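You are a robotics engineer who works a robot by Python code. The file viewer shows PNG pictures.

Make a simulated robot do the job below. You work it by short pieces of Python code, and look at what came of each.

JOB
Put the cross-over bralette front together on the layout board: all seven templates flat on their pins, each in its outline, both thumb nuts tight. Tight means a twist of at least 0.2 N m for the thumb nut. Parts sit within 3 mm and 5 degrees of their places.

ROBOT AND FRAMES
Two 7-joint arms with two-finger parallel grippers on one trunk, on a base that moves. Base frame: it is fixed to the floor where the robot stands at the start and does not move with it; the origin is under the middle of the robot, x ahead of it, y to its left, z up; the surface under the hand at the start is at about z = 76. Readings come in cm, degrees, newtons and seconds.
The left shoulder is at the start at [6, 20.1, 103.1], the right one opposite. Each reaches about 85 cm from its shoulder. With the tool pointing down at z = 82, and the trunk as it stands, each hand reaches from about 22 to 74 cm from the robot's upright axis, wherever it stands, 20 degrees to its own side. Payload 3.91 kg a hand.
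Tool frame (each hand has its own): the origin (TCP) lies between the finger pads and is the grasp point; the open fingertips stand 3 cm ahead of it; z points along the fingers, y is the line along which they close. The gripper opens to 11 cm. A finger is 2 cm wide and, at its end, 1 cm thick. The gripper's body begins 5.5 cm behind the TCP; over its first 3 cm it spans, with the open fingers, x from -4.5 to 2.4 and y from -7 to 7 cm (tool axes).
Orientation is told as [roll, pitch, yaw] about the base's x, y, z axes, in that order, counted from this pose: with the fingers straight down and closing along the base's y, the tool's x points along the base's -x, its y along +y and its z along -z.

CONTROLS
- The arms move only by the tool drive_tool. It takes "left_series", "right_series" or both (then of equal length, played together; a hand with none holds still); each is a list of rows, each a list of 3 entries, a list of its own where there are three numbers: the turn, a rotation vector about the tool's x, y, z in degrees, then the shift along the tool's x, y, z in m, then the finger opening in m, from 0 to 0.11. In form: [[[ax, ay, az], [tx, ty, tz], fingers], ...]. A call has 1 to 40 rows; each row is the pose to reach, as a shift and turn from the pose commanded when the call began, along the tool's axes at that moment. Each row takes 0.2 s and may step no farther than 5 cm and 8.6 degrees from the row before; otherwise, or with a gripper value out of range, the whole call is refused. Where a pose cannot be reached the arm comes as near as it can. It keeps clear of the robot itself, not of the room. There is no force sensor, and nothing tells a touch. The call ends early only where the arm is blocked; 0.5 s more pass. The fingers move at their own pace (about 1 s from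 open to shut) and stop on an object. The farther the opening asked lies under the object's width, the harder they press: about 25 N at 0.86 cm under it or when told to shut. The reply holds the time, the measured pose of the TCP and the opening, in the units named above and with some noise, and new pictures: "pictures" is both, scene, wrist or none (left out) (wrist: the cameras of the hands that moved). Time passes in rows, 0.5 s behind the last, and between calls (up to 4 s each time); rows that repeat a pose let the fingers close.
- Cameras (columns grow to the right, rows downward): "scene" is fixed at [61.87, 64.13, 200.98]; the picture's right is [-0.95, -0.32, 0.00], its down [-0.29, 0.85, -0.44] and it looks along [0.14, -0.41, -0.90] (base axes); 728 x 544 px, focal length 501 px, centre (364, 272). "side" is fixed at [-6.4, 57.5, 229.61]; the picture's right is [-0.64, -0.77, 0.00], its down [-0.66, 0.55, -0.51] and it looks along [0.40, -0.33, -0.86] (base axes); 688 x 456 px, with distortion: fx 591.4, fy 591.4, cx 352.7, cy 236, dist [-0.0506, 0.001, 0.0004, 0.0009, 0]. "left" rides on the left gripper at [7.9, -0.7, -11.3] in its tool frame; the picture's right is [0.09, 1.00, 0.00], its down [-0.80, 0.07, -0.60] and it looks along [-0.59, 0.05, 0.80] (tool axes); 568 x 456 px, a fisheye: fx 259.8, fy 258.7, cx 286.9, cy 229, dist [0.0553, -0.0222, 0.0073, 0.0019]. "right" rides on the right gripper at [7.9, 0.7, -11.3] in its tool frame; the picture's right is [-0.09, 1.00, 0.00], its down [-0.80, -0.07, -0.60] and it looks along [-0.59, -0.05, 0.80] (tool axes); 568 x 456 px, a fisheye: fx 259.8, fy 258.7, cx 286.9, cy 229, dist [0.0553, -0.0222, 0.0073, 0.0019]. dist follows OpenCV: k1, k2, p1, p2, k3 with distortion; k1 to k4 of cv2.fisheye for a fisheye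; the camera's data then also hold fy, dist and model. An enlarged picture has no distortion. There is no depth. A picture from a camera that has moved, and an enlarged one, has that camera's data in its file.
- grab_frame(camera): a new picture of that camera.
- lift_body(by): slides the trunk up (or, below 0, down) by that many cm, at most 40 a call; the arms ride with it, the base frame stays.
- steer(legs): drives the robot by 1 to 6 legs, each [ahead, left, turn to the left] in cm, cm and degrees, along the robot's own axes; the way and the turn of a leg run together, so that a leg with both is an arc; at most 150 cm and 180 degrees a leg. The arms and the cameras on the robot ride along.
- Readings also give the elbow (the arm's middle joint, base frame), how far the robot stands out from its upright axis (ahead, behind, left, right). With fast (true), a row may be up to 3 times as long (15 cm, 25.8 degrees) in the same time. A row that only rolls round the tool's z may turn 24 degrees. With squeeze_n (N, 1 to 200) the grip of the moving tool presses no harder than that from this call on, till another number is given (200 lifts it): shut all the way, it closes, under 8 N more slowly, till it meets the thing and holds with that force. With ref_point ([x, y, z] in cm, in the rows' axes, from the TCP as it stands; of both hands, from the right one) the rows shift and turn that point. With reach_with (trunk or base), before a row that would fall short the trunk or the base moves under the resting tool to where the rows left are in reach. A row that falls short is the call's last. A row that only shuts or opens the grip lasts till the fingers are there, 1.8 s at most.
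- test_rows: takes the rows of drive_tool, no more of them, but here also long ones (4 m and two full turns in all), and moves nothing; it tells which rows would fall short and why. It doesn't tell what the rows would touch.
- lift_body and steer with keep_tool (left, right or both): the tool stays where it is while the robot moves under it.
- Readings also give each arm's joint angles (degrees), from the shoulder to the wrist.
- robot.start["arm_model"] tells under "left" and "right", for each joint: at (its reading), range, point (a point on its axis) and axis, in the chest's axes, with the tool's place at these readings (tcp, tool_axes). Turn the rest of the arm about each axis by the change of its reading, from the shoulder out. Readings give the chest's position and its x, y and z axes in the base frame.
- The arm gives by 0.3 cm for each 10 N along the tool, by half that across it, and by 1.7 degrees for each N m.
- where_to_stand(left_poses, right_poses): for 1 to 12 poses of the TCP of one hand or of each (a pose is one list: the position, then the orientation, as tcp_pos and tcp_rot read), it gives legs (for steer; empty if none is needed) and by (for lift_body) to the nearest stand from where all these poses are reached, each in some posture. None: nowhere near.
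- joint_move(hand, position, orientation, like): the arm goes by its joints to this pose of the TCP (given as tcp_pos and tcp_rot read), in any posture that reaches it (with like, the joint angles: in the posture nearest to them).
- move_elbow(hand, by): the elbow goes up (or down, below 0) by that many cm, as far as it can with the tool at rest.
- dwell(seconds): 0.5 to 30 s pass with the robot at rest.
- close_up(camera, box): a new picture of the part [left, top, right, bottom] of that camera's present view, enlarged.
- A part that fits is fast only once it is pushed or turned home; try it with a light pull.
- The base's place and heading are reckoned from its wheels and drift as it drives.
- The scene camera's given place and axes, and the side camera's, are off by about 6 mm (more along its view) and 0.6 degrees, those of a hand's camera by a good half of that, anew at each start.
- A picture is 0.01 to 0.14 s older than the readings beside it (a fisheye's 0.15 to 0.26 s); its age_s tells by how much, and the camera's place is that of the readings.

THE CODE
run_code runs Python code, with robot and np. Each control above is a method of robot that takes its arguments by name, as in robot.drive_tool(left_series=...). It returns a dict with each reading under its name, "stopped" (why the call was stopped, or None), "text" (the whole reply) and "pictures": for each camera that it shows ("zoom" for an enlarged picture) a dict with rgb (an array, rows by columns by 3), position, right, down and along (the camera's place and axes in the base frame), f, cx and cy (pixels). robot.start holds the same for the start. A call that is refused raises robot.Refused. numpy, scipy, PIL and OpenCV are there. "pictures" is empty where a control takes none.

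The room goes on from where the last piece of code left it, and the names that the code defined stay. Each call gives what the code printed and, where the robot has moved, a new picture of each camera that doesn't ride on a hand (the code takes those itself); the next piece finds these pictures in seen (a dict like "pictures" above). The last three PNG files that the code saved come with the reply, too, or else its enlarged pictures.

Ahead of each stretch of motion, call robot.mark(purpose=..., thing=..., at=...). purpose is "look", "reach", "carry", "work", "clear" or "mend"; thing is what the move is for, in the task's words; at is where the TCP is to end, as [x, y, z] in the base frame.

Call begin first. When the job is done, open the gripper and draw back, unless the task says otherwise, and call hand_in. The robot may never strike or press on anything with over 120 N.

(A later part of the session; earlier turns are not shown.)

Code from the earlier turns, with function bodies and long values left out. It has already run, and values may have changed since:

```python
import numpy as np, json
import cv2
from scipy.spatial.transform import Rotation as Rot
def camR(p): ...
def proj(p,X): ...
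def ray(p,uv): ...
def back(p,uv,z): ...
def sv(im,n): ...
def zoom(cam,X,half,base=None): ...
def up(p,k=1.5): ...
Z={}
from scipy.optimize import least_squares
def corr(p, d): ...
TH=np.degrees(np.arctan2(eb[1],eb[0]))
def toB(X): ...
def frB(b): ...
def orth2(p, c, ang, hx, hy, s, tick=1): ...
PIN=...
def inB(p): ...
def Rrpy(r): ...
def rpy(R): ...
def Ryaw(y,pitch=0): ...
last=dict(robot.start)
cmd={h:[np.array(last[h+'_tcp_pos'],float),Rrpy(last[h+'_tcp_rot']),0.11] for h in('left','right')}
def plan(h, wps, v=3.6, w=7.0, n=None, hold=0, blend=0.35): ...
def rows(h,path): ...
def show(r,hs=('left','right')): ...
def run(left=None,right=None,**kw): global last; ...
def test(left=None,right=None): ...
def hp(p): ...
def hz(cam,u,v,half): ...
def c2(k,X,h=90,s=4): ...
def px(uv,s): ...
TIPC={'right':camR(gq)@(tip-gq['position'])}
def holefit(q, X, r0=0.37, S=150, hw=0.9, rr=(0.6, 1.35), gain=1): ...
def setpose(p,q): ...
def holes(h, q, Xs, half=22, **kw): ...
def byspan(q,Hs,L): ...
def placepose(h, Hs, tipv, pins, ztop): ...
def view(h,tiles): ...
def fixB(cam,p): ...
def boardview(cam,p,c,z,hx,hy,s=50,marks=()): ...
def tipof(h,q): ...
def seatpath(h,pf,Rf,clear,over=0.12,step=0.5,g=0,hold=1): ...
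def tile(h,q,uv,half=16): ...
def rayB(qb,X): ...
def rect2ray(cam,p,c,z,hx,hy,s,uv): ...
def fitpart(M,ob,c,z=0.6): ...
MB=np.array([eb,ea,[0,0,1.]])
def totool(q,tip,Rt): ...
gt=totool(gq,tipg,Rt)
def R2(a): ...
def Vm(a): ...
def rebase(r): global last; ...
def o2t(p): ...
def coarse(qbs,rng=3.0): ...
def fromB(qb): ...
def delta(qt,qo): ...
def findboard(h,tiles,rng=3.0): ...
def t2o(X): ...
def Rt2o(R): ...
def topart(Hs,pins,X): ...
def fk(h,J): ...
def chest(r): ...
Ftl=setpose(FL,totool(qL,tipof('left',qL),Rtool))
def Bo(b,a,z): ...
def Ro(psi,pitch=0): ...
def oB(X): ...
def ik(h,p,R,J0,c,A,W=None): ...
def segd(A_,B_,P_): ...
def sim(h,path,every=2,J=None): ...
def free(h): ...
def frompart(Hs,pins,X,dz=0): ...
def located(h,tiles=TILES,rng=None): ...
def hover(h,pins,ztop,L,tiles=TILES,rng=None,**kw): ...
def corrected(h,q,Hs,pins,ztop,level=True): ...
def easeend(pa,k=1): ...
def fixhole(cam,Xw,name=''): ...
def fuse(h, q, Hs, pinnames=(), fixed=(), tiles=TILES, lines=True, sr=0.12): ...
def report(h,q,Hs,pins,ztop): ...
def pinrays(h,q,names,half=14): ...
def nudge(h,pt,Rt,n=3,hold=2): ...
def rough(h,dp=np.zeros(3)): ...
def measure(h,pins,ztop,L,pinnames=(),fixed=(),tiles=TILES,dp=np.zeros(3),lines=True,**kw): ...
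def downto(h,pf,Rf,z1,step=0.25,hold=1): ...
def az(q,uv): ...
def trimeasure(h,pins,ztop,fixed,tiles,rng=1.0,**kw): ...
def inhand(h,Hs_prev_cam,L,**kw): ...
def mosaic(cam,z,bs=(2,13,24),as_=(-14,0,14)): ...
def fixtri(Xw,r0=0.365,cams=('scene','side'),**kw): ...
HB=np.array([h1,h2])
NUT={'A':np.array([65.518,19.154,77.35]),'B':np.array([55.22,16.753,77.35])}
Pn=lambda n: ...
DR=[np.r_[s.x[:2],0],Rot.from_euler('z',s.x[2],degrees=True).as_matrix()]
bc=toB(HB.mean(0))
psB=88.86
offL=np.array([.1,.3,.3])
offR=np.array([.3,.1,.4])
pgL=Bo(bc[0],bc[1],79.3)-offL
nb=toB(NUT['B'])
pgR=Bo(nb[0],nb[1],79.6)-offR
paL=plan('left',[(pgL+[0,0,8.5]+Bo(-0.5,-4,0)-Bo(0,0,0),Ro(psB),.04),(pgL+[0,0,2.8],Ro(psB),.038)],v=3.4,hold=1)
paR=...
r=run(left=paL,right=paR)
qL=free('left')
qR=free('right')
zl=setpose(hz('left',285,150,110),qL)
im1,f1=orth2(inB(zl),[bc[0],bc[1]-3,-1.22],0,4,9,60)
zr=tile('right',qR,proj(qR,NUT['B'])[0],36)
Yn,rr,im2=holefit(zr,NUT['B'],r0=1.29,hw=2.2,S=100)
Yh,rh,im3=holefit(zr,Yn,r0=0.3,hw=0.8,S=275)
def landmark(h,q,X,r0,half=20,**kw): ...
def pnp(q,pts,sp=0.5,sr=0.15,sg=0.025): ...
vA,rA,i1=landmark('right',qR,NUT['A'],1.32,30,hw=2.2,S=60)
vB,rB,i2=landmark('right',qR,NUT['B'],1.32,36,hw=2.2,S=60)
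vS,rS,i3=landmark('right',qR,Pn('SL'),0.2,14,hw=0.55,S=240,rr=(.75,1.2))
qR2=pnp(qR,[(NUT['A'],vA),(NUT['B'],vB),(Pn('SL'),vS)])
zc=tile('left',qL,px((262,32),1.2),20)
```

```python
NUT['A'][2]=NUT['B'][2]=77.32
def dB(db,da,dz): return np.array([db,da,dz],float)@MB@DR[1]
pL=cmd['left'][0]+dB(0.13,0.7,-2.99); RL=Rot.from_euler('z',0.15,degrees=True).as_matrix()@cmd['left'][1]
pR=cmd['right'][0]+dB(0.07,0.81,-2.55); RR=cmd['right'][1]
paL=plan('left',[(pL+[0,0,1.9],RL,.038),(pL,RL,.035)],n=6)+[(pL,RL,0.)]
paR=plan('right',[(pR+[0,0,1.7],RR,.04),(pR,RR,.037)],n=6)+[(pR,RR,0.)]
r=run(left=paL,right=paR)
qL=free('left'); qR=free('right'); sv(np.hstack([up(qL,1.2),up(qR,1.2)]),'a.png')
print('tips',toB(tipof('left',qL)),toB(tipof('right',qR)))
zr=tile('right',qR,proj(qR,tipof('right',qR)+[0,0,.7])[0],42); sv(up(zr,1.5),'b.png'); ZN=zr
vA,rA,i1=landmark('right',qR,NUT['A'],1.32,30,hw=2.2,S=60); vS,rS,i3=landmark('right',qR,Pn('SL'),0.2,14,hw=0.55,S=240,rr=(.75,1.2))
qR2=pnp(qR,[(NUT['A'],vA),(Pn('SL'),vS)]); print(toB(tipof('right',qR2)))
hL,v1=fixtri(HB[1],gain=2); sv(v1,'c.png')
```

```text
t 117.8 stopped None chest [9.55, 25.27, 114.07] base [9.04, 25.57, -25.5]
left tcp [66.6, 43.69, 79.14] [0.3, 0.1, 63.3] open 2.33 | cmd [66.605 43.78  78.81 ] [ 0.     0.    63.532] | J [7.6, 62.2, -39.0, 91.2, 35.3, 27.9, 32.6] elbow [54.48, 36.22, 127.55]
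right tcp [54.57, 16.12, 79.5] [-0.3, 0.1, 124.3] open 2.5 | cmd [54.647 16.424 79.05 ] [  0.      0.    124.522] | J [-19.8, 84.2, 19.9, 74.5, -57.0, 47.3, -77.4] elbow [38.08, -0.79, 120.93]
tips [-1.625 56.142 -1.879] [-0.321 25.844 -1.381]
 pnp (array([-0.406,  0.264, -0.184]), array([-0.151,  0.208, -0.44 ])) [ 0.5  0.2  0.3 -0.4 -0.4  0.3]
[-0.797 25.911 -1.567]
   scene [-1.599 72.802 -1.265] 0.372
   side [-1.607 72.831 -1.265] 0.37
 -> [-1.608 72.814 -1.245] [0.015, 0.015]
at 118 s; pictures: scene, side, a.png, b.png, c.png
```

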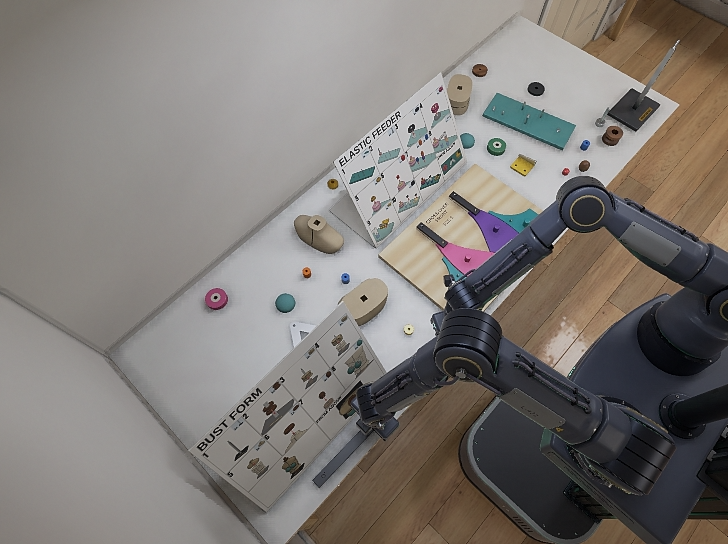

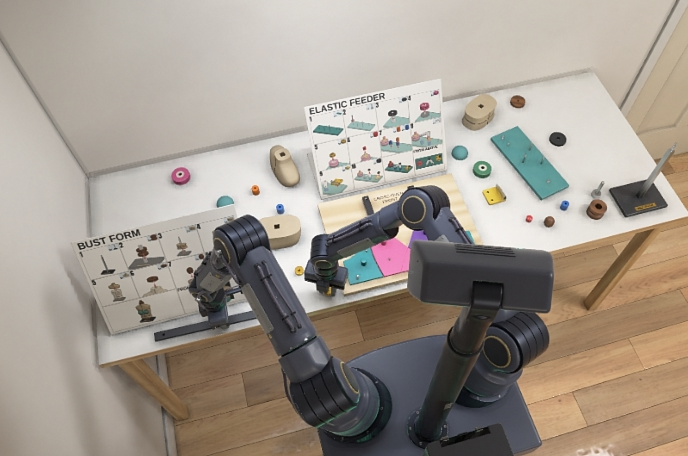

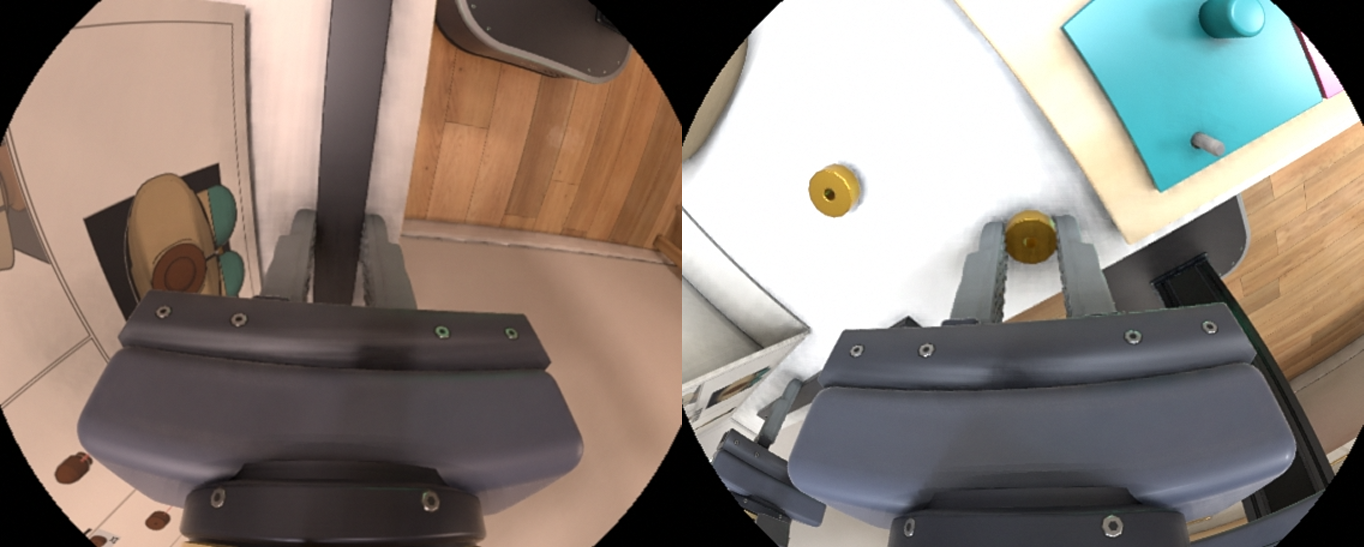

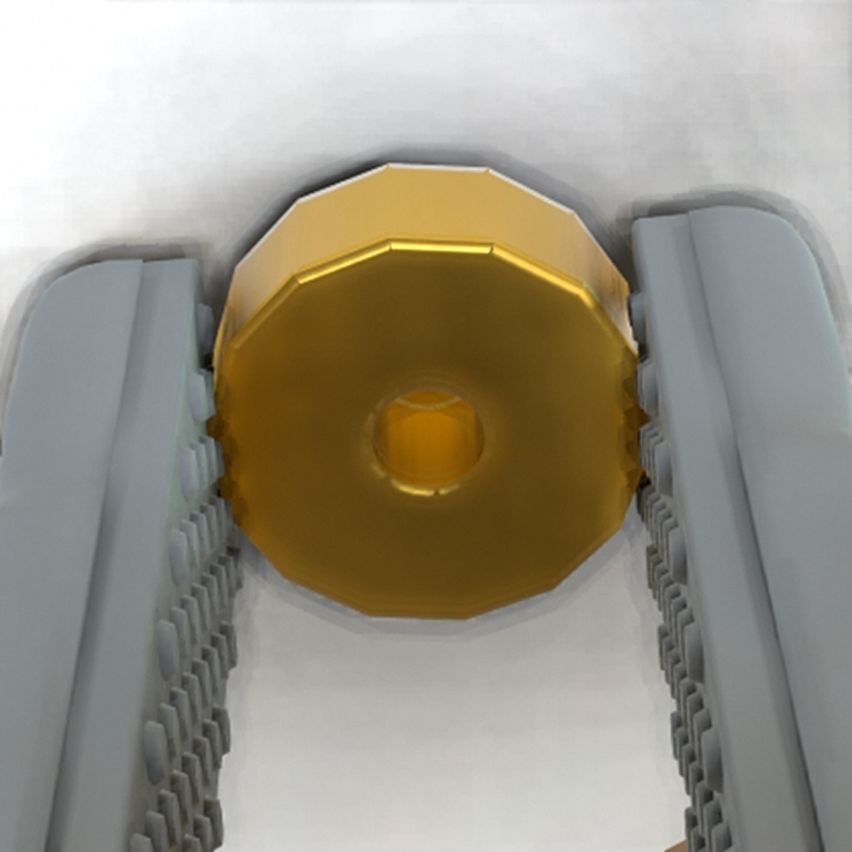

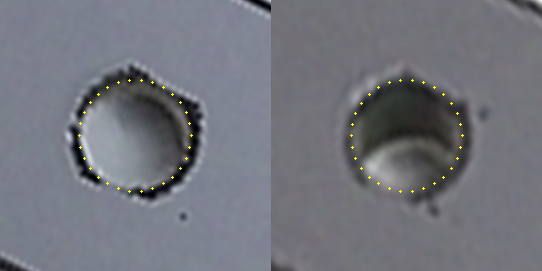

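```python
def toolcam(h,q):
    # picture with its camera given in the tool's frame (origin: middle of the fingertips)
    o=dict(q); o['position']=-CT[h]@TIPC[h]; o['right'],o['down'],o['along']=CT[h].T; return o
CT={'right':np.array([gt['right'],gt['down'],gt['along']]).T,'left':np.array([Ftl['right'],Ftl['down'],Ftl['along']]).T}
zt=toolcam('right',ZN); V_=ray(zt,[px(p,1.5) for p in [(467,619),(371,617),(556,587),(284,579),(389,240),(494,244),(588,280),(297,273)]])
def f_(v): X=zt['position']+V_*((v[2]-zt['position'][2])/V_[:,2])[:,None]; return np.linalg.norm(X[:,:2]-v[:2],axis=1)-1.3
s=least_squares(f_,[0,0,-.8]); print('nut top in tool',s.x,s.fun)
NT={'right':s.x.copy()}
p0,R0c,_=cmd['left']; pf=p0+dB(0+1.93,0-55.87,2+0.6); Rf=Rot.from_euler('z',90-88.95,degrees=True).as_matrix()@R0c; print(oB(pf))
paL=easeend(plan('left',[(p0+dB(-0.3,0,7),R0c,0),(pf+dB(0,3,4.6),Rf,0),(pf+[0,0,2.5],Rf,0)],v=3.1),k=2)
pr,Rr,_=cmd['right']
paR=plan('right',[(pr+[0,0,9.5],Rr,0),(Bo(0.5,-25.5,90),Ro(150),0)],v=3.7)
sim('left',paL,5); sim('right',paR,5); test(left=paL,right=paR)
for i in range(0,len(paL),2): print(i,oB(paL[i][0]).round(1),oB(paR[min(i,len(paR)-1)][0]).round(1))
```

```text
nut top in tool [ 0.343  0.032 -1.284] [-0.009  0.004 -0.013  0.014 -0.015 -0.018  0.034  0.002]
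[ 0.227  0.384 81.41 ]
0 [-1.7 56.3 79.6] J [  8.  62. -39.  92.  35.  28.  33.] e0.00 elb [-10.  44. 128.] up 37.3 fore 15.7 wrist 5.7 hand 2.5
5 [-1.7 48.1 85.8] J [-10.  55. -44. 103.  34.  29.  42.] e0.00 elb [-12.  37. 134.] up 43.8 fore 18.7 wrist 8.7 hand 5.5
10 [-1.  33.  85.9] J [-31.  63. -43. 106.  40.  28.  60.] e0.00 elb [-14.  26. 134.] up 48.5 fore 22.0 wrist 14.7 hand 11.1
15 [-0.4 17.9 86. ] J [-50.  73. -43.  97.  43.  36.  81.] e0.00 elb [-18.  15. 132.] up 54.3 fore 32.6 wrist 28.5 hand 24.6
20 [ 0.2  2.9 85.6] J [-60.  86. -44.  75.  43.  49. 104.] e0.00 elb [-23.   8. 126.] up 55.8 fore 41.7 wrist 32.2 hand 28.3
25 [ 0.2  0.4 83.9] J [-60.  90. -44.  69.  43.  50. 107.] e0.00 elb [-23.   7. 124.] up 55.7 fore 40.9 wrist 31.8 hand 27.5
0 [-0.7 26.4 80. ] J [-20.  84.  20.  74. -57.  48. -78.] e0.00 elb [ -8.   4. 121.] up 51.8 fore 24.1 wrist 19.5 hand 13.4
5 [-0.5 17.8 88.8] J [-11.  65.  23.  91. -55.  50. -82.] e0.00 elb [ -9.  -4. 129.] up 61.8 fore 33.5 wrist 28.9 hand 22.9
10 [-0.1 -0.2 89.3] J [ 11.  51.  20. 104. -58.  44. -99.] e0.00 elb [-14. -17. 132.] up 66.9 fore 43.9 wrist 33.8 hand 30.6
15 [  0.3 -18.3  89.8] J [  35.   44.   23.  100.  -53.   45. -129.] e0.00 elb [-20. -26. 132.] up 72.8 fore 43.8 wrist 33.6 hand 30.5
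18 [  0.5 -25.5  90. ] J [  44.   44.   24.   93.  -50.   48. -142.] e0.00 elb [-22. -29. 131.] up 74.4 fore 43.9 wrist 33.7 hand 31.3
26 every row is in reach
0 [-1.7 56.3 79.6] [-0.7 26.4 80. ]
2 [-2.  56.2 84.8] [-0.7 26.4 86.2]
4 [-1.8 51.2 85.8] [-0.6 21.5 88.7]
6 [-1.5 45.1 85.9] [-0.4 14.2 88.9]
8 [-1.3 39.1 85.9] [-0.3  7.  89.1]
10 [-1.  33.  85.9] [-0.1 -0.2 89.3]
12 [-0.8 27.  85.9] [ 0.1 -7.4 89.5]
14 [-0.5 20.9 85.9] [  0.2 -14.7  89.7]
16 [-0.3 14.9 86. ] [  0.4 -21.9  89.9]
18 [-0.   8.8 86. ] [  0.5 -25.5  90. ]
20 [ 0.2  2.9 85.6] [  0.5 -25.5  90. ]
22 [ 0.2  0.5 84. ] [  0.5 -25.5  90. ]
24 [ 0.2  0.4 83.9] [  0.5 -25.5  90. ]
at 118 s; pictures: scene, side
```

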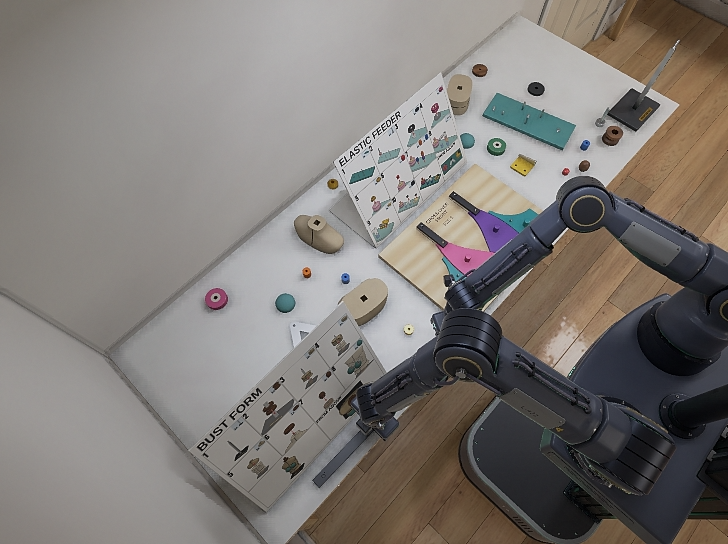

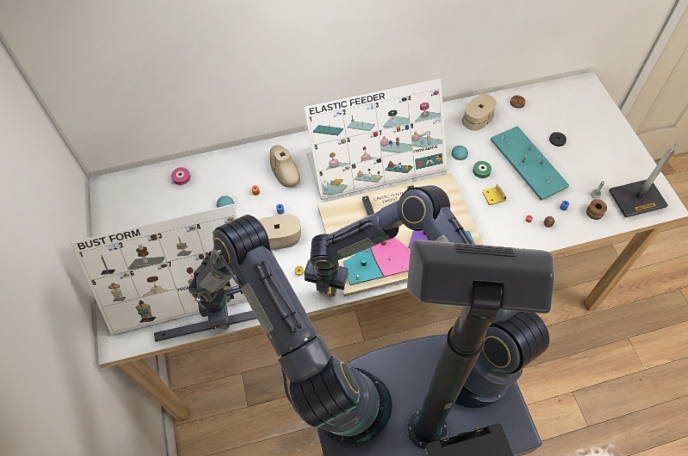

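```python
qn=corr(hp(Z['r_n']),np.array([-0.135,0.037,0.143,-0.147,0.142,0.274]))
top=[(376,297),(390,324),(420,329),(458,321),(497,302),(529,274),(547,245),(550,219),(534,203)]; bot=[(327,263),(344,236),(375,207),(414,186),(453,177),(483,180)]
for nm,pts_,zz_ in(('top',top,77.27),('bot',bot,76.15)):
    X=back(qn,[px(p,1.5) for p in pts_],zz_); s=least_squares(lambda v:np.linalg.norm(X[:,:2]-v[:2],axis=1)-v[2],[55.2,16.7,1.3]); print(nm,s.x,s.fun.round(3))
im,f=orth2(qn,[55.3,16.7,77.27],0,2.5,2.5,120); sv(im,'a.png')
Vb=ray(zt,[px(p,1.5) for p in [(388,164),(489,169),(573,211),(298,198),(235,268)]])
for R_ in(1.3,1.325,1.35):
    def f_(v):
        X=zt['position']+V_*((v[2]-zt['position'][2])/V_[:,2])[:,None]; Y=zt['position']+Vb*((v[3]-zt['position'][2])/Vb[:,2])[:,None]
        return np.linalg.norm(np.r_[X,Y][:,:2]-v[:2],axis=1)-R_
    print(R_,least_squares(f_,[0,0,-.8,.3]).x)
```

```text
top [55.421 17.162  1.337] [ 0.014 -0.019 -0.019  0.009  0.036  0.002 -0.031 -0.011  0.017]
bot [55.466 17.244  1.345] [ 0.003 -0.012  0.012  0.006 -0.016  0.007]
1.3 [ 0.346  0.023 -1.288 -0.336]
1.325 [ 0.201  0.014 -1.041 -0.07 ]
1.35 [ 0.056  0.005 -0.794  0.196]
at 118 s; pictures: a.png
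```

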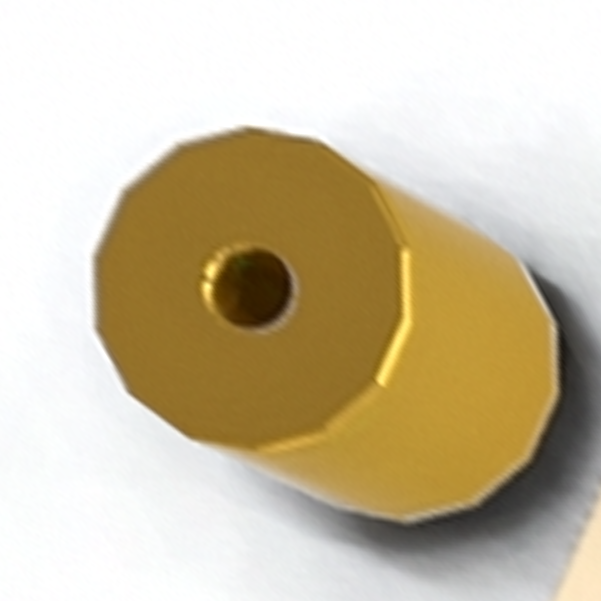

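```python
NT['right']=np.array([0.155,0.01,-0.96]); NUT['A'][2]=77.5
robot.mark(purpose='carry',thing='band template',at=pf.tolist())
r=run(left=paL,right=paR)
qL=free('left'); qR=free('right'); sv(np.hstack([up(qL,1.2),up(qR,1.2)]),'a.png')
def ends(zz,s=60):
    V=[]
    for cam in('scene','side'):
        V.append(np.hstack([boardview(cam,zoom(cam,frB([0,a_,zz]),61 if cam=='scene' else 57),(0,a_),zz,3.5,5,s,[(0,16.941),(0,-16.941)]) for a_ in(16,-16)]))
    return np.vstack(V)
sv(ends(3.9),'b.png')
```

```text
t 123.9 stopped None chest [9.35, 24.94, 114.02] base [9.04, 25.57, -25.5]
left tcp [44.37, -7.55, 84.06] [0.3, -0.2, 64.5] open 2.33 | cmd [44.315 -7.487 83.91 ] [ 0.     0.    64.582] | J [-60.2, 88.8, -42.9, 69.8, 41.7, 50.3, 107.4] elbow [26.66, 9.15, 124.82]
right tcp [33.16, -31.22, 90.41] [0.1, 0.0, 124.3] open 2.5 | cmd [ 33.427 -30.971  90.   ] [  0.      0.    124.522] | J [43.8, 43.1, 25.0, 93.2, -49.5, 48.6, -141.6] elbow [10.87, -23.91, 131.67]
at 124 s; pictures: scene, side, a.png, b.png
```

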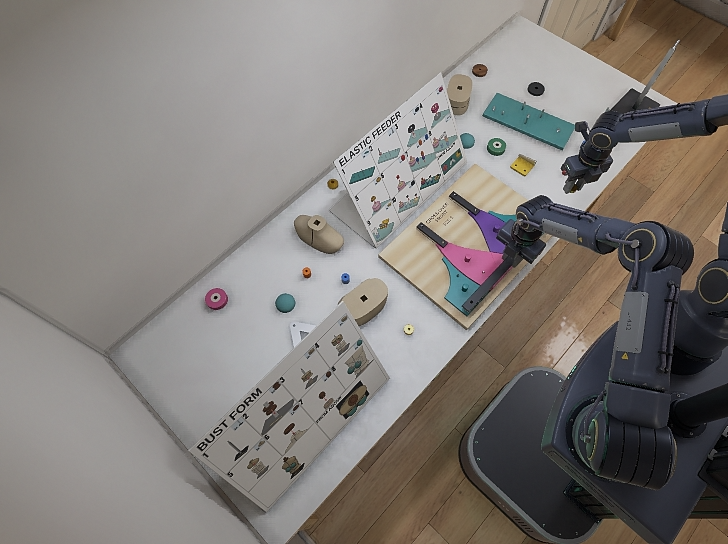

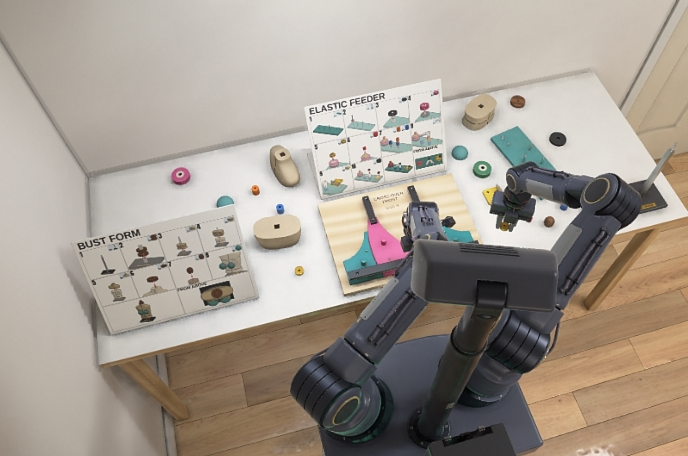

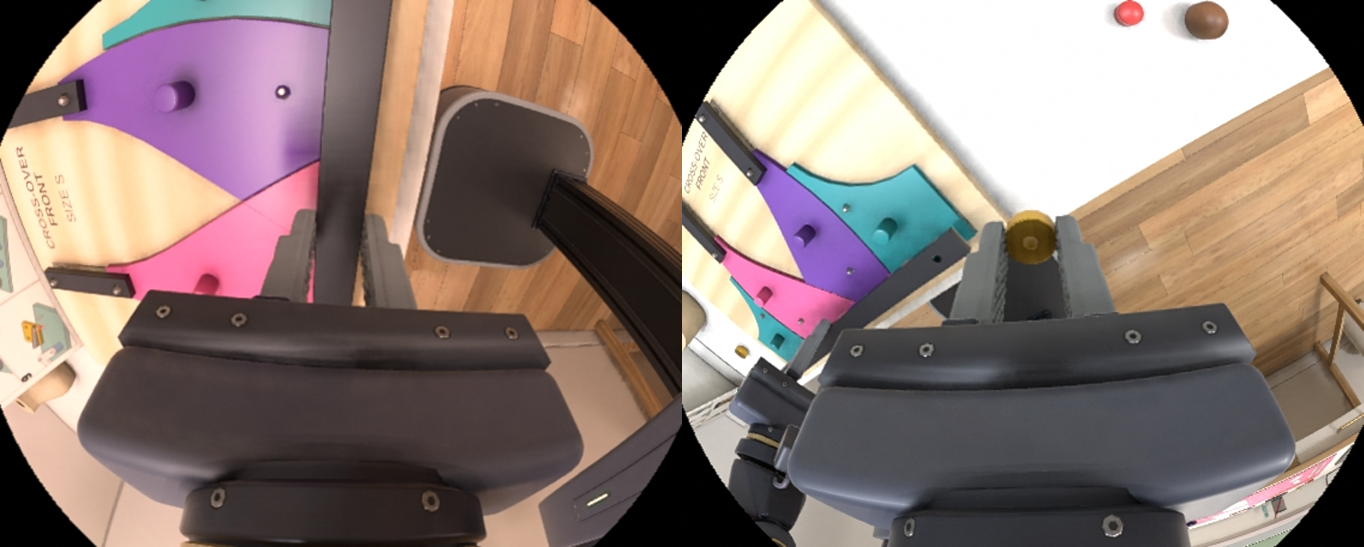

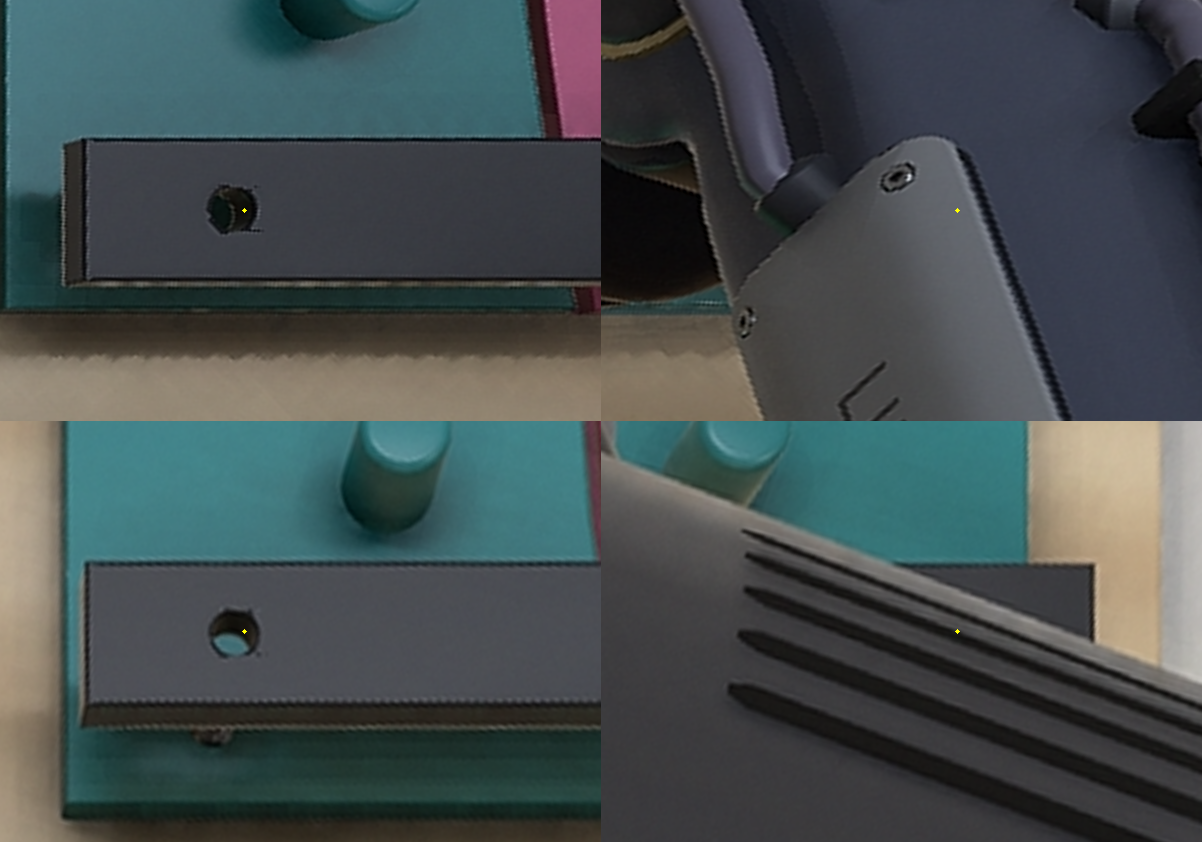

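```python
def pintop(h,q,n,half=14,hw=0.75,S=200):
    X=Pn(n); z=tile(h,q,proj(q,X)[0],half); im,f=orth2(z,X,TH,hw,hw,S); return im,f
qR0=located('right',[(32,140,30),(40,150,40)],1.2)
ims=[pintop('right',qR0,n) for n in('WR','PU','PK','CR','TR')]; sv(np.hstack([i for i,f in ims]),'a.png')
hL,v1=fixtri(frB([0.02,17.12,3.85]),gain=2)
hR,v2=holes('right',qR0,[frB([0,-16.78,3.85])],gain=2,half=16); print(toB(hR)); sv(np.hstack([v1,v2]),'b.png')
z=tile('right',qR0,px((255,245),1.2),34); im,f=orth2(inB(z),[0,-17,3.85],0,3.5,4,100); sv(im,'c.png')
```

```text
coarse (np.float32(23.91798), np.float64(0.0), np.float64(0.3), np.float64(0.0))
locate n 119 inl 108 mad 0.002 d [-0.262  0.005  0.19  -0.05  -0.099  0.115] sd [0.024 0.052 0.043 0.055 0.047 0.05 ]
 vs readings [-0.106  0.357 -0.149] [ 0.048  0.016 -0.151]
   scene [ 0.012 17.083  3.85 ] 0.373
   side [ 0.012 17.105  3.85 ] 0.376
 -> [ 0.003 17.103  3.879] [0.008, 0.008]
  hole [ 38.22  -22.772  81.966] r 0.36
[[  0.171 -17.124   3.85 ]]
at 124 s; pictures: a.png, b.png, c.png
```

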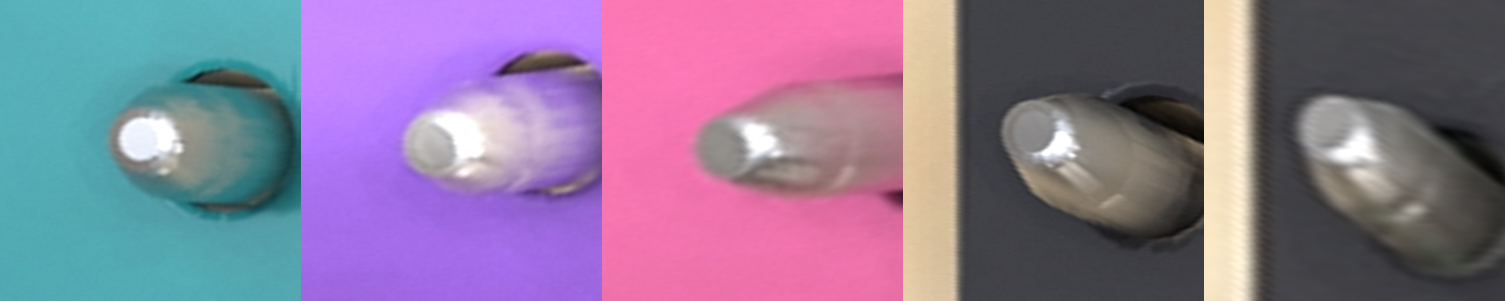

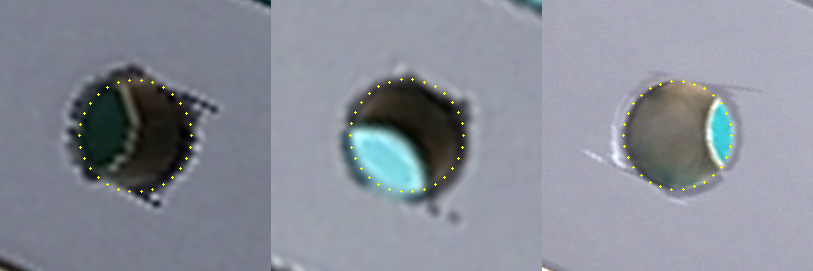

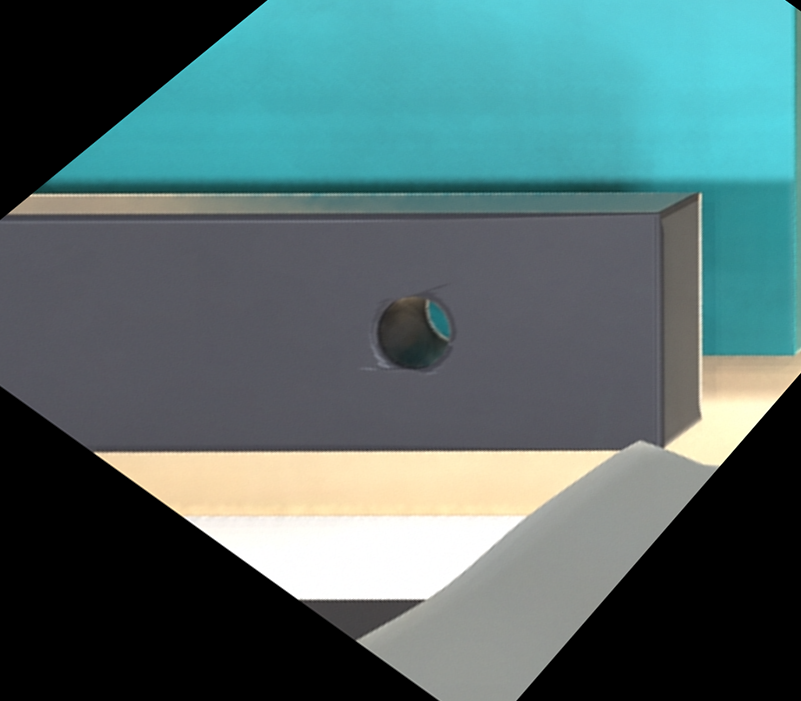

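```python
for n in PIN:
    if n[0]!='S': PIN[n]=(PIN[n][0],PIN[n][1],PIN[n][2]+0.09)
r=robot.dwell(seconds=0.5); last=r; show(r)
def edgefit(qb,b0,a0,z,sign,hw=0.35,L=1.0,S=100):
    # the band's long edge near b0 at a0; returns a ray in the board frame
    im,f=orth2(qb,[b0,a0,z],0,hw,L,S); g=np.log(im.astype(np.float32)+15).mean(1); gr=np.linalg.norm(np.gradient(cv2.GaussianBlur(g[:,None,:],(0,0),1.5)[:,0],axis=0),axis=1)
    k=int(gr[3:-3].argmax())+3; k=k+0.5*(gr[k-1]-gr[k+1])/(gr[k-1]-2*gr[k]+gr[k+1]); X=f(L*S,k); return X
def bandlook(zL,zR):
    qR0=located('right',[(32,140,30),(40,150,40)],1.2)
    hL,v1=fixtri(frB([0.0,17.0,zL]),gain=2)
    hR,v2=holes('right',qR0,[frB([0,-16.9,zR])],gain=2,half=16)
    o=np.array(qR0['position']); d_=(hR[0]-o); d_/=np.linalg.norm(d_); ts=np.linspace(-1.5,1.5,601); Xs=hR[0]+ts[:,None]*d_
    X=Xs[np.abs(np.linalg.norm(Xs-hL,axis=1)-33.89).argmin()]; print('right hole by span',toB(X))
    z=tile('right',qR0,proj(qR0,frB([0,-17.5,zR]))[0],34); i1,f=orth2(inB(z),[0,-17,zR],0,2.5,3.5,100)
    i2=boardview('side',zoom('side',frB([0,-16,zR]),57),(0,-17),zR,2.5,3.5,100)
    sv(np.hstack([v1,v2]),'b.png'); sv(np.hstack([i1,i2]),'c.png'); return qR0,hL,hR[0],X
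qR0,hL,hR,X=bandlook(3.88,3.6)
qL0=located('left',[(45,165,40),(60,150,45)],1.2); print('left tip',toB(tipof('left',qL0)),'tool z',(camR(qL0).T@CT['left'][2])@MB.T)
zl=inB(setpose(hz('left',290,110,105),qL0))
for a0 in(-10,-6,-2): 
    e=[edgefit(zl,b0,a0,3.7,1) for b0 in(1.2,-1.2)]; print(a0,e[0][0],e[1][0],e[0][0]-e[1][0])
print(zl['position'])
```

```text
t 124.4 stopped None chest [9.35, 24.93, 114.02] base [9.04, 25.57, -25.5]
left tcp [44.35, -7.58, 84.07] [0.3, -0.3, 64.5] open 2.33 | cmd [44.315 -7.487 83.91 ] [ 0.     0.    64.582] | J [-60.2, 88.8, -42.9, 69.8, 41.7, 50.3, 107.4] elbow [26.66, 9.15, 124.82]
right tcp [33.14, -31.18, 90.37] [0.1, 0.0, 124.3] open 2.5 | cmd [ 33.427 -30.971  90.   ] [  0.      0.    124.522] | J [43.8, 43.1, 25.0, 93.3, -49.6, 48.5, -141.5] elbow [10.96, -23.78, 131.86]
coarse (np.float32(23.845108), np.float64(0.0), np.float64(0.2), np.float64(-0.1))
locate n 116 inl 108 mad 0.0019 d [-0.195  0.076  0.198 -0.047 -0.083  0.102] sd [0.023 0.052 0.043 0.056 0.047 0.05 ]
 vs readings [-0.063  0.427 -0.114] [ 0.043  0.019 -0.132]
   scene [ 0.026 17.039  3.88 ] 0.372
   side [-0.003 17.115  3.88 ] 0.359
 -> [-0.003 17.096  3.936] [0.035, 0.035]
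  hole [ 38.221 -22.449  81.716] r 0.363
right hole by span [  0.019 -16.792   3.544]
coarse (np.float32(14.197307), np.float64(0.0), np.float64(0.3), np.float64(0.2))
locate n 141 inl 125 mad 0.0025 d [-0.028  0.147  0.084 -0.007 -0.044  0.275] sd [0.02  0.037 0.029 0.049 0.056 0.053]
 vs readings [-0.275  0.092  0.021] [ 0.048  0.12  -0.247]
left tip [0.011 0.127 3.124] tool z [-0.004  0.002 -1.   ]
-10 1.2270171165466308 -1.157822948694229 2.38484006524086
-6 1.221956294775009 -1.1639735221862793 2.3859298169612884
-2 1.2136564671993255 -1.1693412780761718 2.3829977452754973
[ 0.55  -7.681 17.722]
at 124 s; pictures: scene, side, b.png, c.png
```

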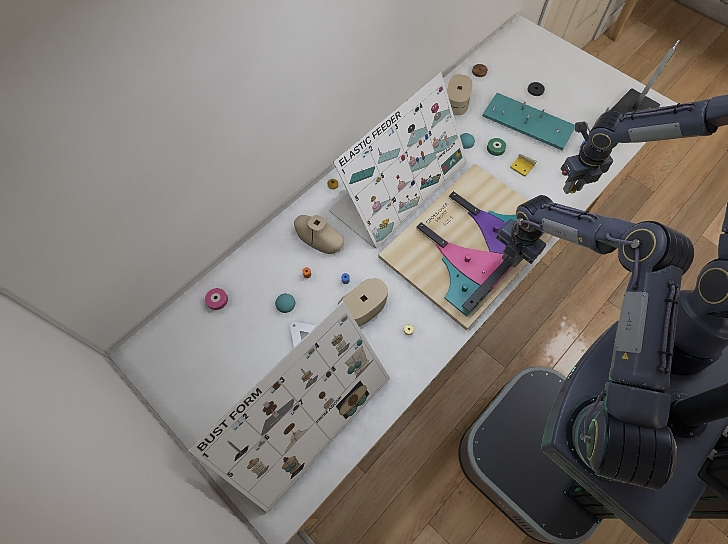

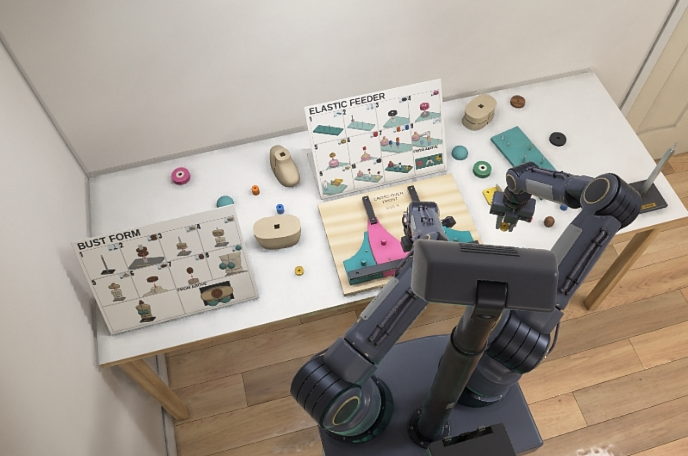

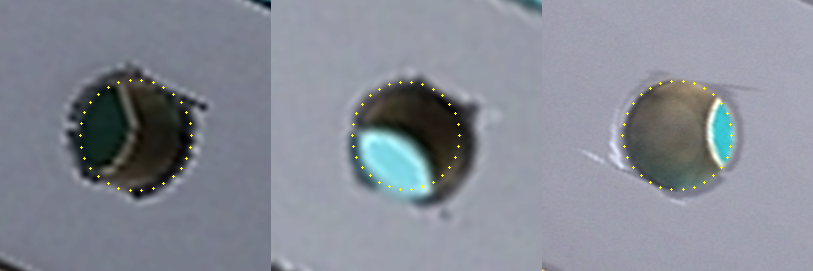

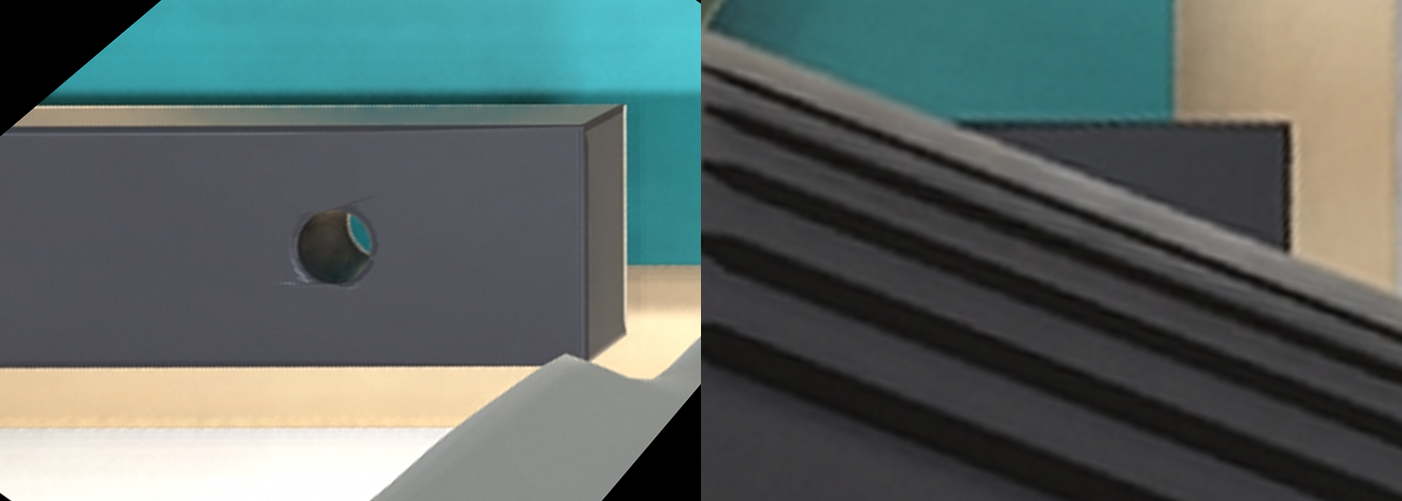

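```python
def RB(rb,ra,rz): return Rot.from_rotvec(np.radians(dB(rb,ra,rz))).as_matrix()
p0,R0c,_=cmd['left']
r=run(left=nudge('left',p0+dB(-0.015,-0.125,-0.36),RB(-0.45,0,-0.03)@R0c,hold=3))
qR0,hL,hR,X=bandlook(3.38,3.38)
qL0=located('left',[(45,165,40),(60,150,45)],1.2); print('left tip',toB(tipof('left',qL0)))
zl=inB(setpose(hz('left',290,110,105),qL0))
for a0 in(-10,-6,-2): 
    e=[edgefit(zl,b0,a0,3.38,1) for b0 in(1.2,-1.2)]; print(a0,(e[0][0]+e[1][0])/2,e[0][0]-e[1][0])
```

```text
t 125.6 stopped None chest [9.35, 24.93, 114.02] base [9.04, 25.57, -25.5]
left tcp [44.14, -7.58, 83.89] [0.0, 0.0, 64.4] open 2.33 | cmd [44.247 -7.593 83.55 ] [ 0.     0.45  64.552] | J [-60.2, 89.1, -42.6, 69.8, 41.9, 49.5, 107.3] elbow [26.41, 8.97, 124.71]
coarse (np.float32(23.582872), np.float64(0.0), np.float64(0.2), np.float64(-0.1))
locate n 128 inl 112 mad 0.0019 d [-0.198  0.07   0.199 -0.045 -0.079  0.095] sd [0.024 0.052 0.043 0.055 0.048 0.051]
 vs readings [-0.057  0.424 -0.118] [ 0.043  0.017 -0.123]
   scene [-0.006 16.894  3.38 ] 0.375
   side [ 0.003 16.92   3.38 ] 0.379
 -> [-0.016 16.922  3.429] [0.006, 0.006]
  hole [ 38.151 -22.602  81.496] r 0.36
right hole by span [  0.023 -16.969   3.336]
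coarse (np.float32(14.470546), np.float64(0.0), np.float64(0.4), np.float64(0.3))
locate n 142 inl 120 mad 0.0021 d [-0.046  0.178  0.052  0.109  0.018  0.28 ] sd [0.02  0.036 0.031 0.048 0.059 0.053]
 vs readings [-0.388  0.042  0.064] [-0.045  0.206 -0.214]
left tip [-0.015 -0.005  2.767]
-10 0.009543567895889282 2.3867016673088073
-6 0.003119349479675293 2.385067367553711
-2 -0.003624141216278076 2.379801297187805
at 126 s; pictures: scene, side, b.png, c.png
```

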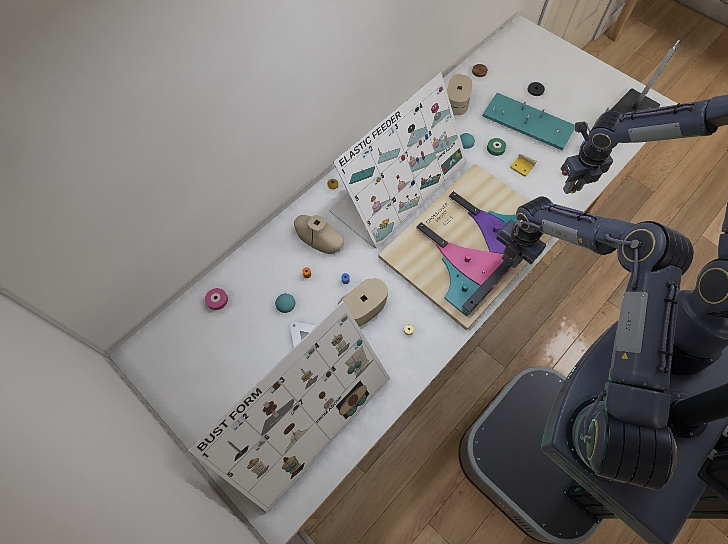

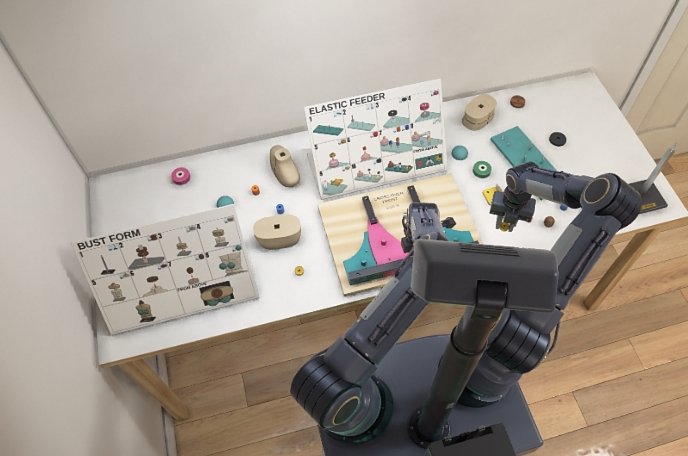

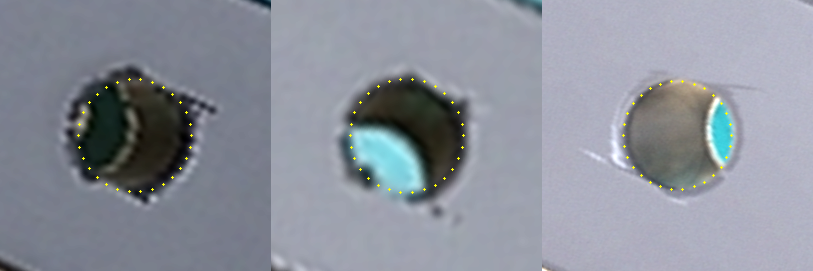

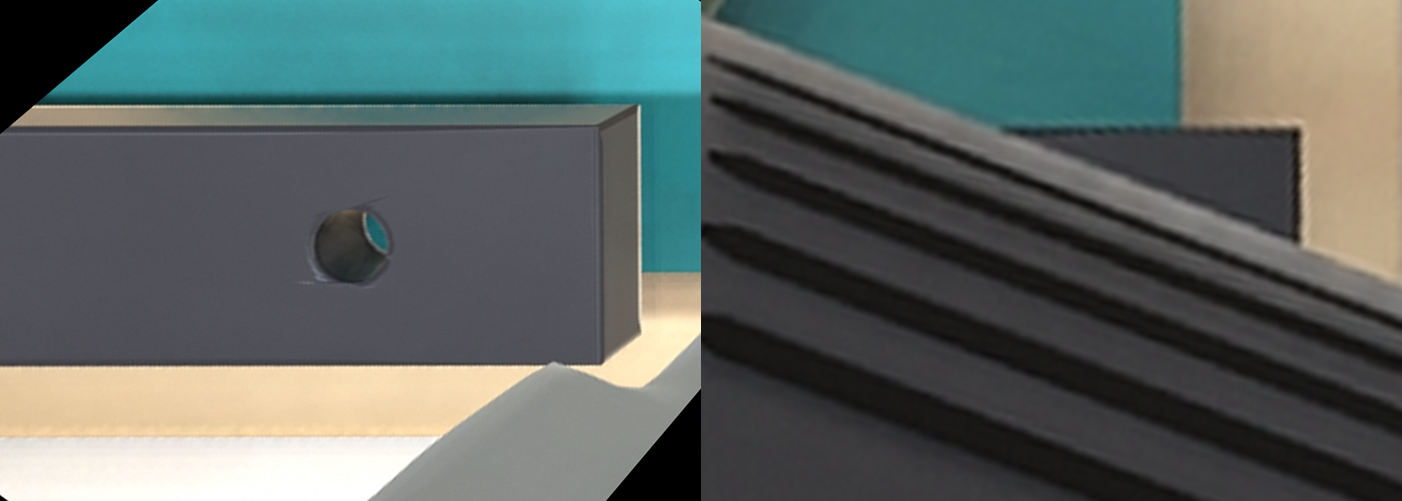

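```python
p0,R0c,_=cmd['left']; pf=p0+dB(0,0.02,-1.98); Rf=RB(-0.1,0,-0.04)@R0c
r=run(left=downto('left',pf,Rf,1.0,step=0.18))
qR0,hL,hR,X=bandlook(2.5,2.5)
```

```text
t 127.3 stopped None chest [9.33, 25.01, 113.99] base [9.04, 25.57, -25.5]
left tcp [44.17, -7.54, 82.91] [0.3, 0.4, 64.4] open 2.33 | cmd [44.256 -7.575 82.57 ] [ 0.     0.55  64.512] | J [-60.0, 90.3, -43.2, 69.5, 43.9, 49.5, 106.1] elbow [26.71, 8.83, 123.58]
coarse (np.float32(23.289946), np.float64(0.0), np.float64(0.2), np.float64(-0.2))
locate n 128 inl 113 mad 0.002 d [-0.121  0.042  0.163 -0.033 -0.077  0.099] sd [0.023 0.052 0.043 0.055 0.048 0.051]
 vs readings [-0.06   0.439 -0.105] [ 0.029  0.014 -0.125]
   scene [-0.053 16.94   2.5  ] 0.366
   side [-0.096 16.878  2.5  ] 0.355
 -> [-0.029 16.863  2.349] [0.009, 0.009]
  hole [ 38.159 -22.525  80.616] r 0.369
right hole by span [  0.065 -17.026   2.659]
at 127 s; pictures: scene, side, b.png, c.png
```

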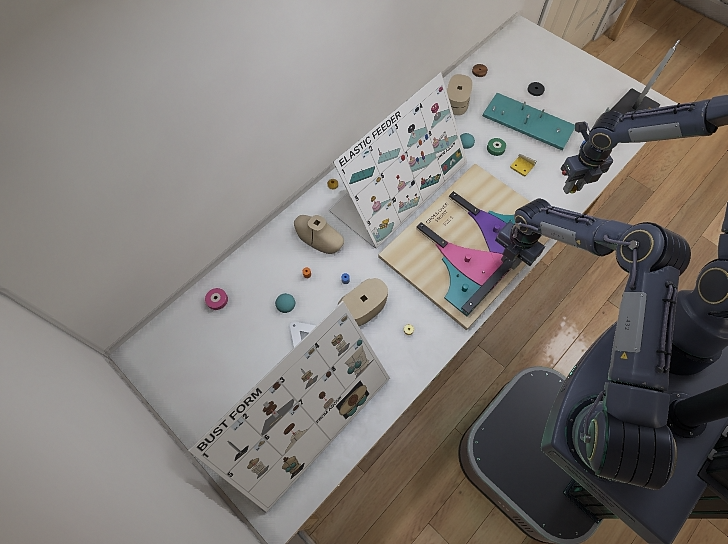

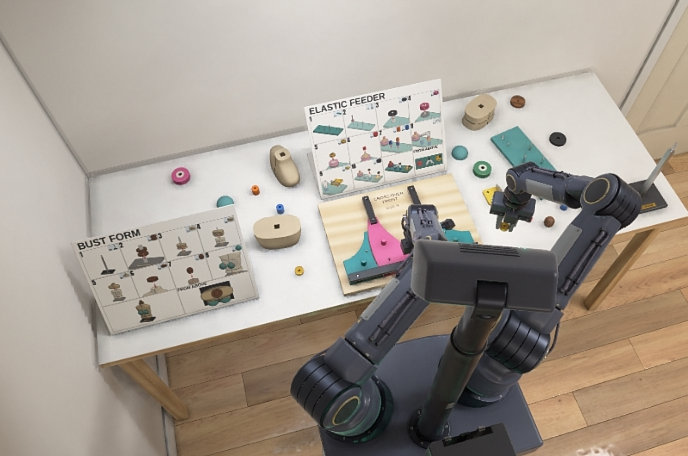

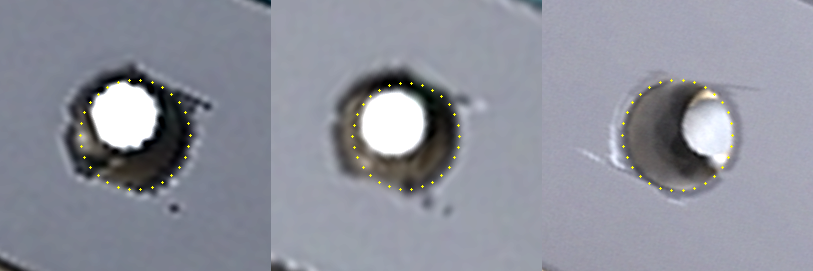

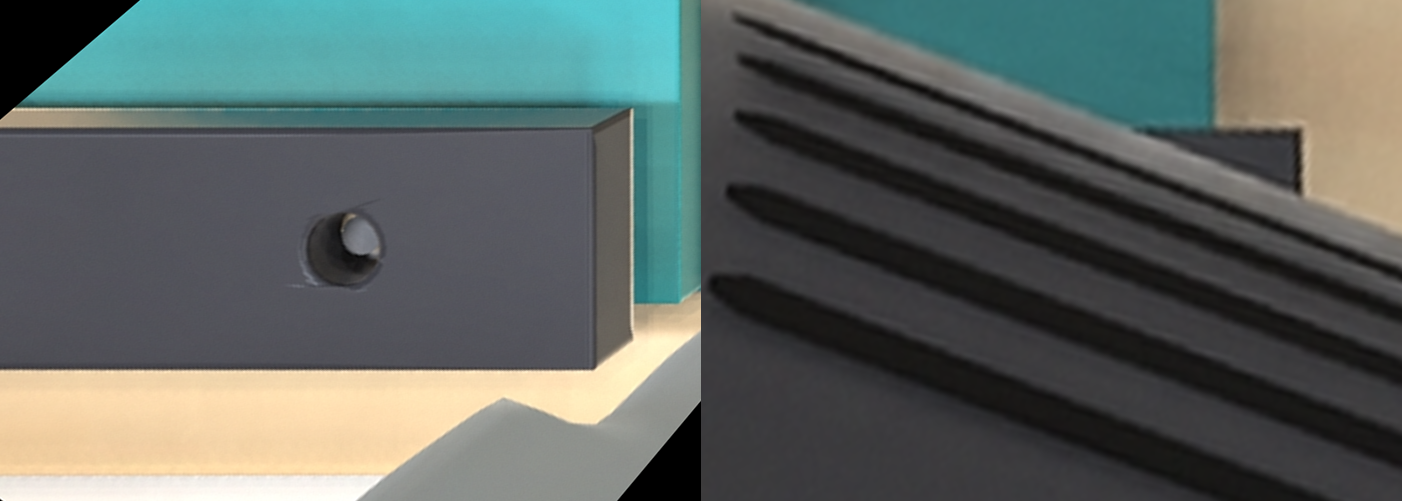

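```python
r=run(left=downto('left',pf+dB(0,0.02,0),RB(0.08,0,0)@Rf,-0.18,step=0.25,hold=2))
qR0=located('right',[(32,140,30),(40,150,40)],1.2)
z=tile('right',qR0,proj(qR0,frB([0,-17,1.4]))[0],34); i1,f=orth2(inB(z),[0,-16,1.4],0,3.5,5,60)
sv(np.vstack([ends(1.4),np.hstack([i1,i1*0])]),'b.png')
qL0=located('left',[(45,165,40),(60,150,45)],1.2); print('left tip',toB(tipof('left',qL0)))
```

```text
t 129.0 stopped None chest [9.32, 25.01, 114.0] base [9.04, 25.57, -25.5]
left tcp [44.18, -7.69, 81.77] [0.3, 0.1, 64.4] open 2.33 | cmd [44.265 -7.557 81.39 ] [ 0.     0.47  64.512] | J [-59.5, 91.8, -42.9, 68.4, 43.8, 49.0, 106.5] elbow [26.6, 8.31, 122.94]
coarse (np.float32(23.81097), np.float64(0.0), np.float64(0.2), np.float64(-0.1))
locate n 128 inl 113 mad 0.0021 d [-0.217  0.064  0.196 -0.048 -0.073  0.098] sd [0.024 0.052 0.043 0.055 0.047 0.051]
 vs readings [-0.038  0.428 -0.119] [ 0.041  0.024 -0.123]
coarse (np.float32(11.975259), np.float64(0.0), np.float64(0.4), np.float64(0.0))
locate n 102 inl 88 mad 0.0019 d [-0.022  0.056 -0.007 -0.014 -0.054  0.191] sd [0.028 0.043 0.04  0.061 0.063 0.066]
 vs readings [-0.33   0.197  0.039] [ 0.035  0.062 -0.186]
left tip [-0.045  0.056  0.742]
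at 129 s; pictures: scene, side, b.png
```

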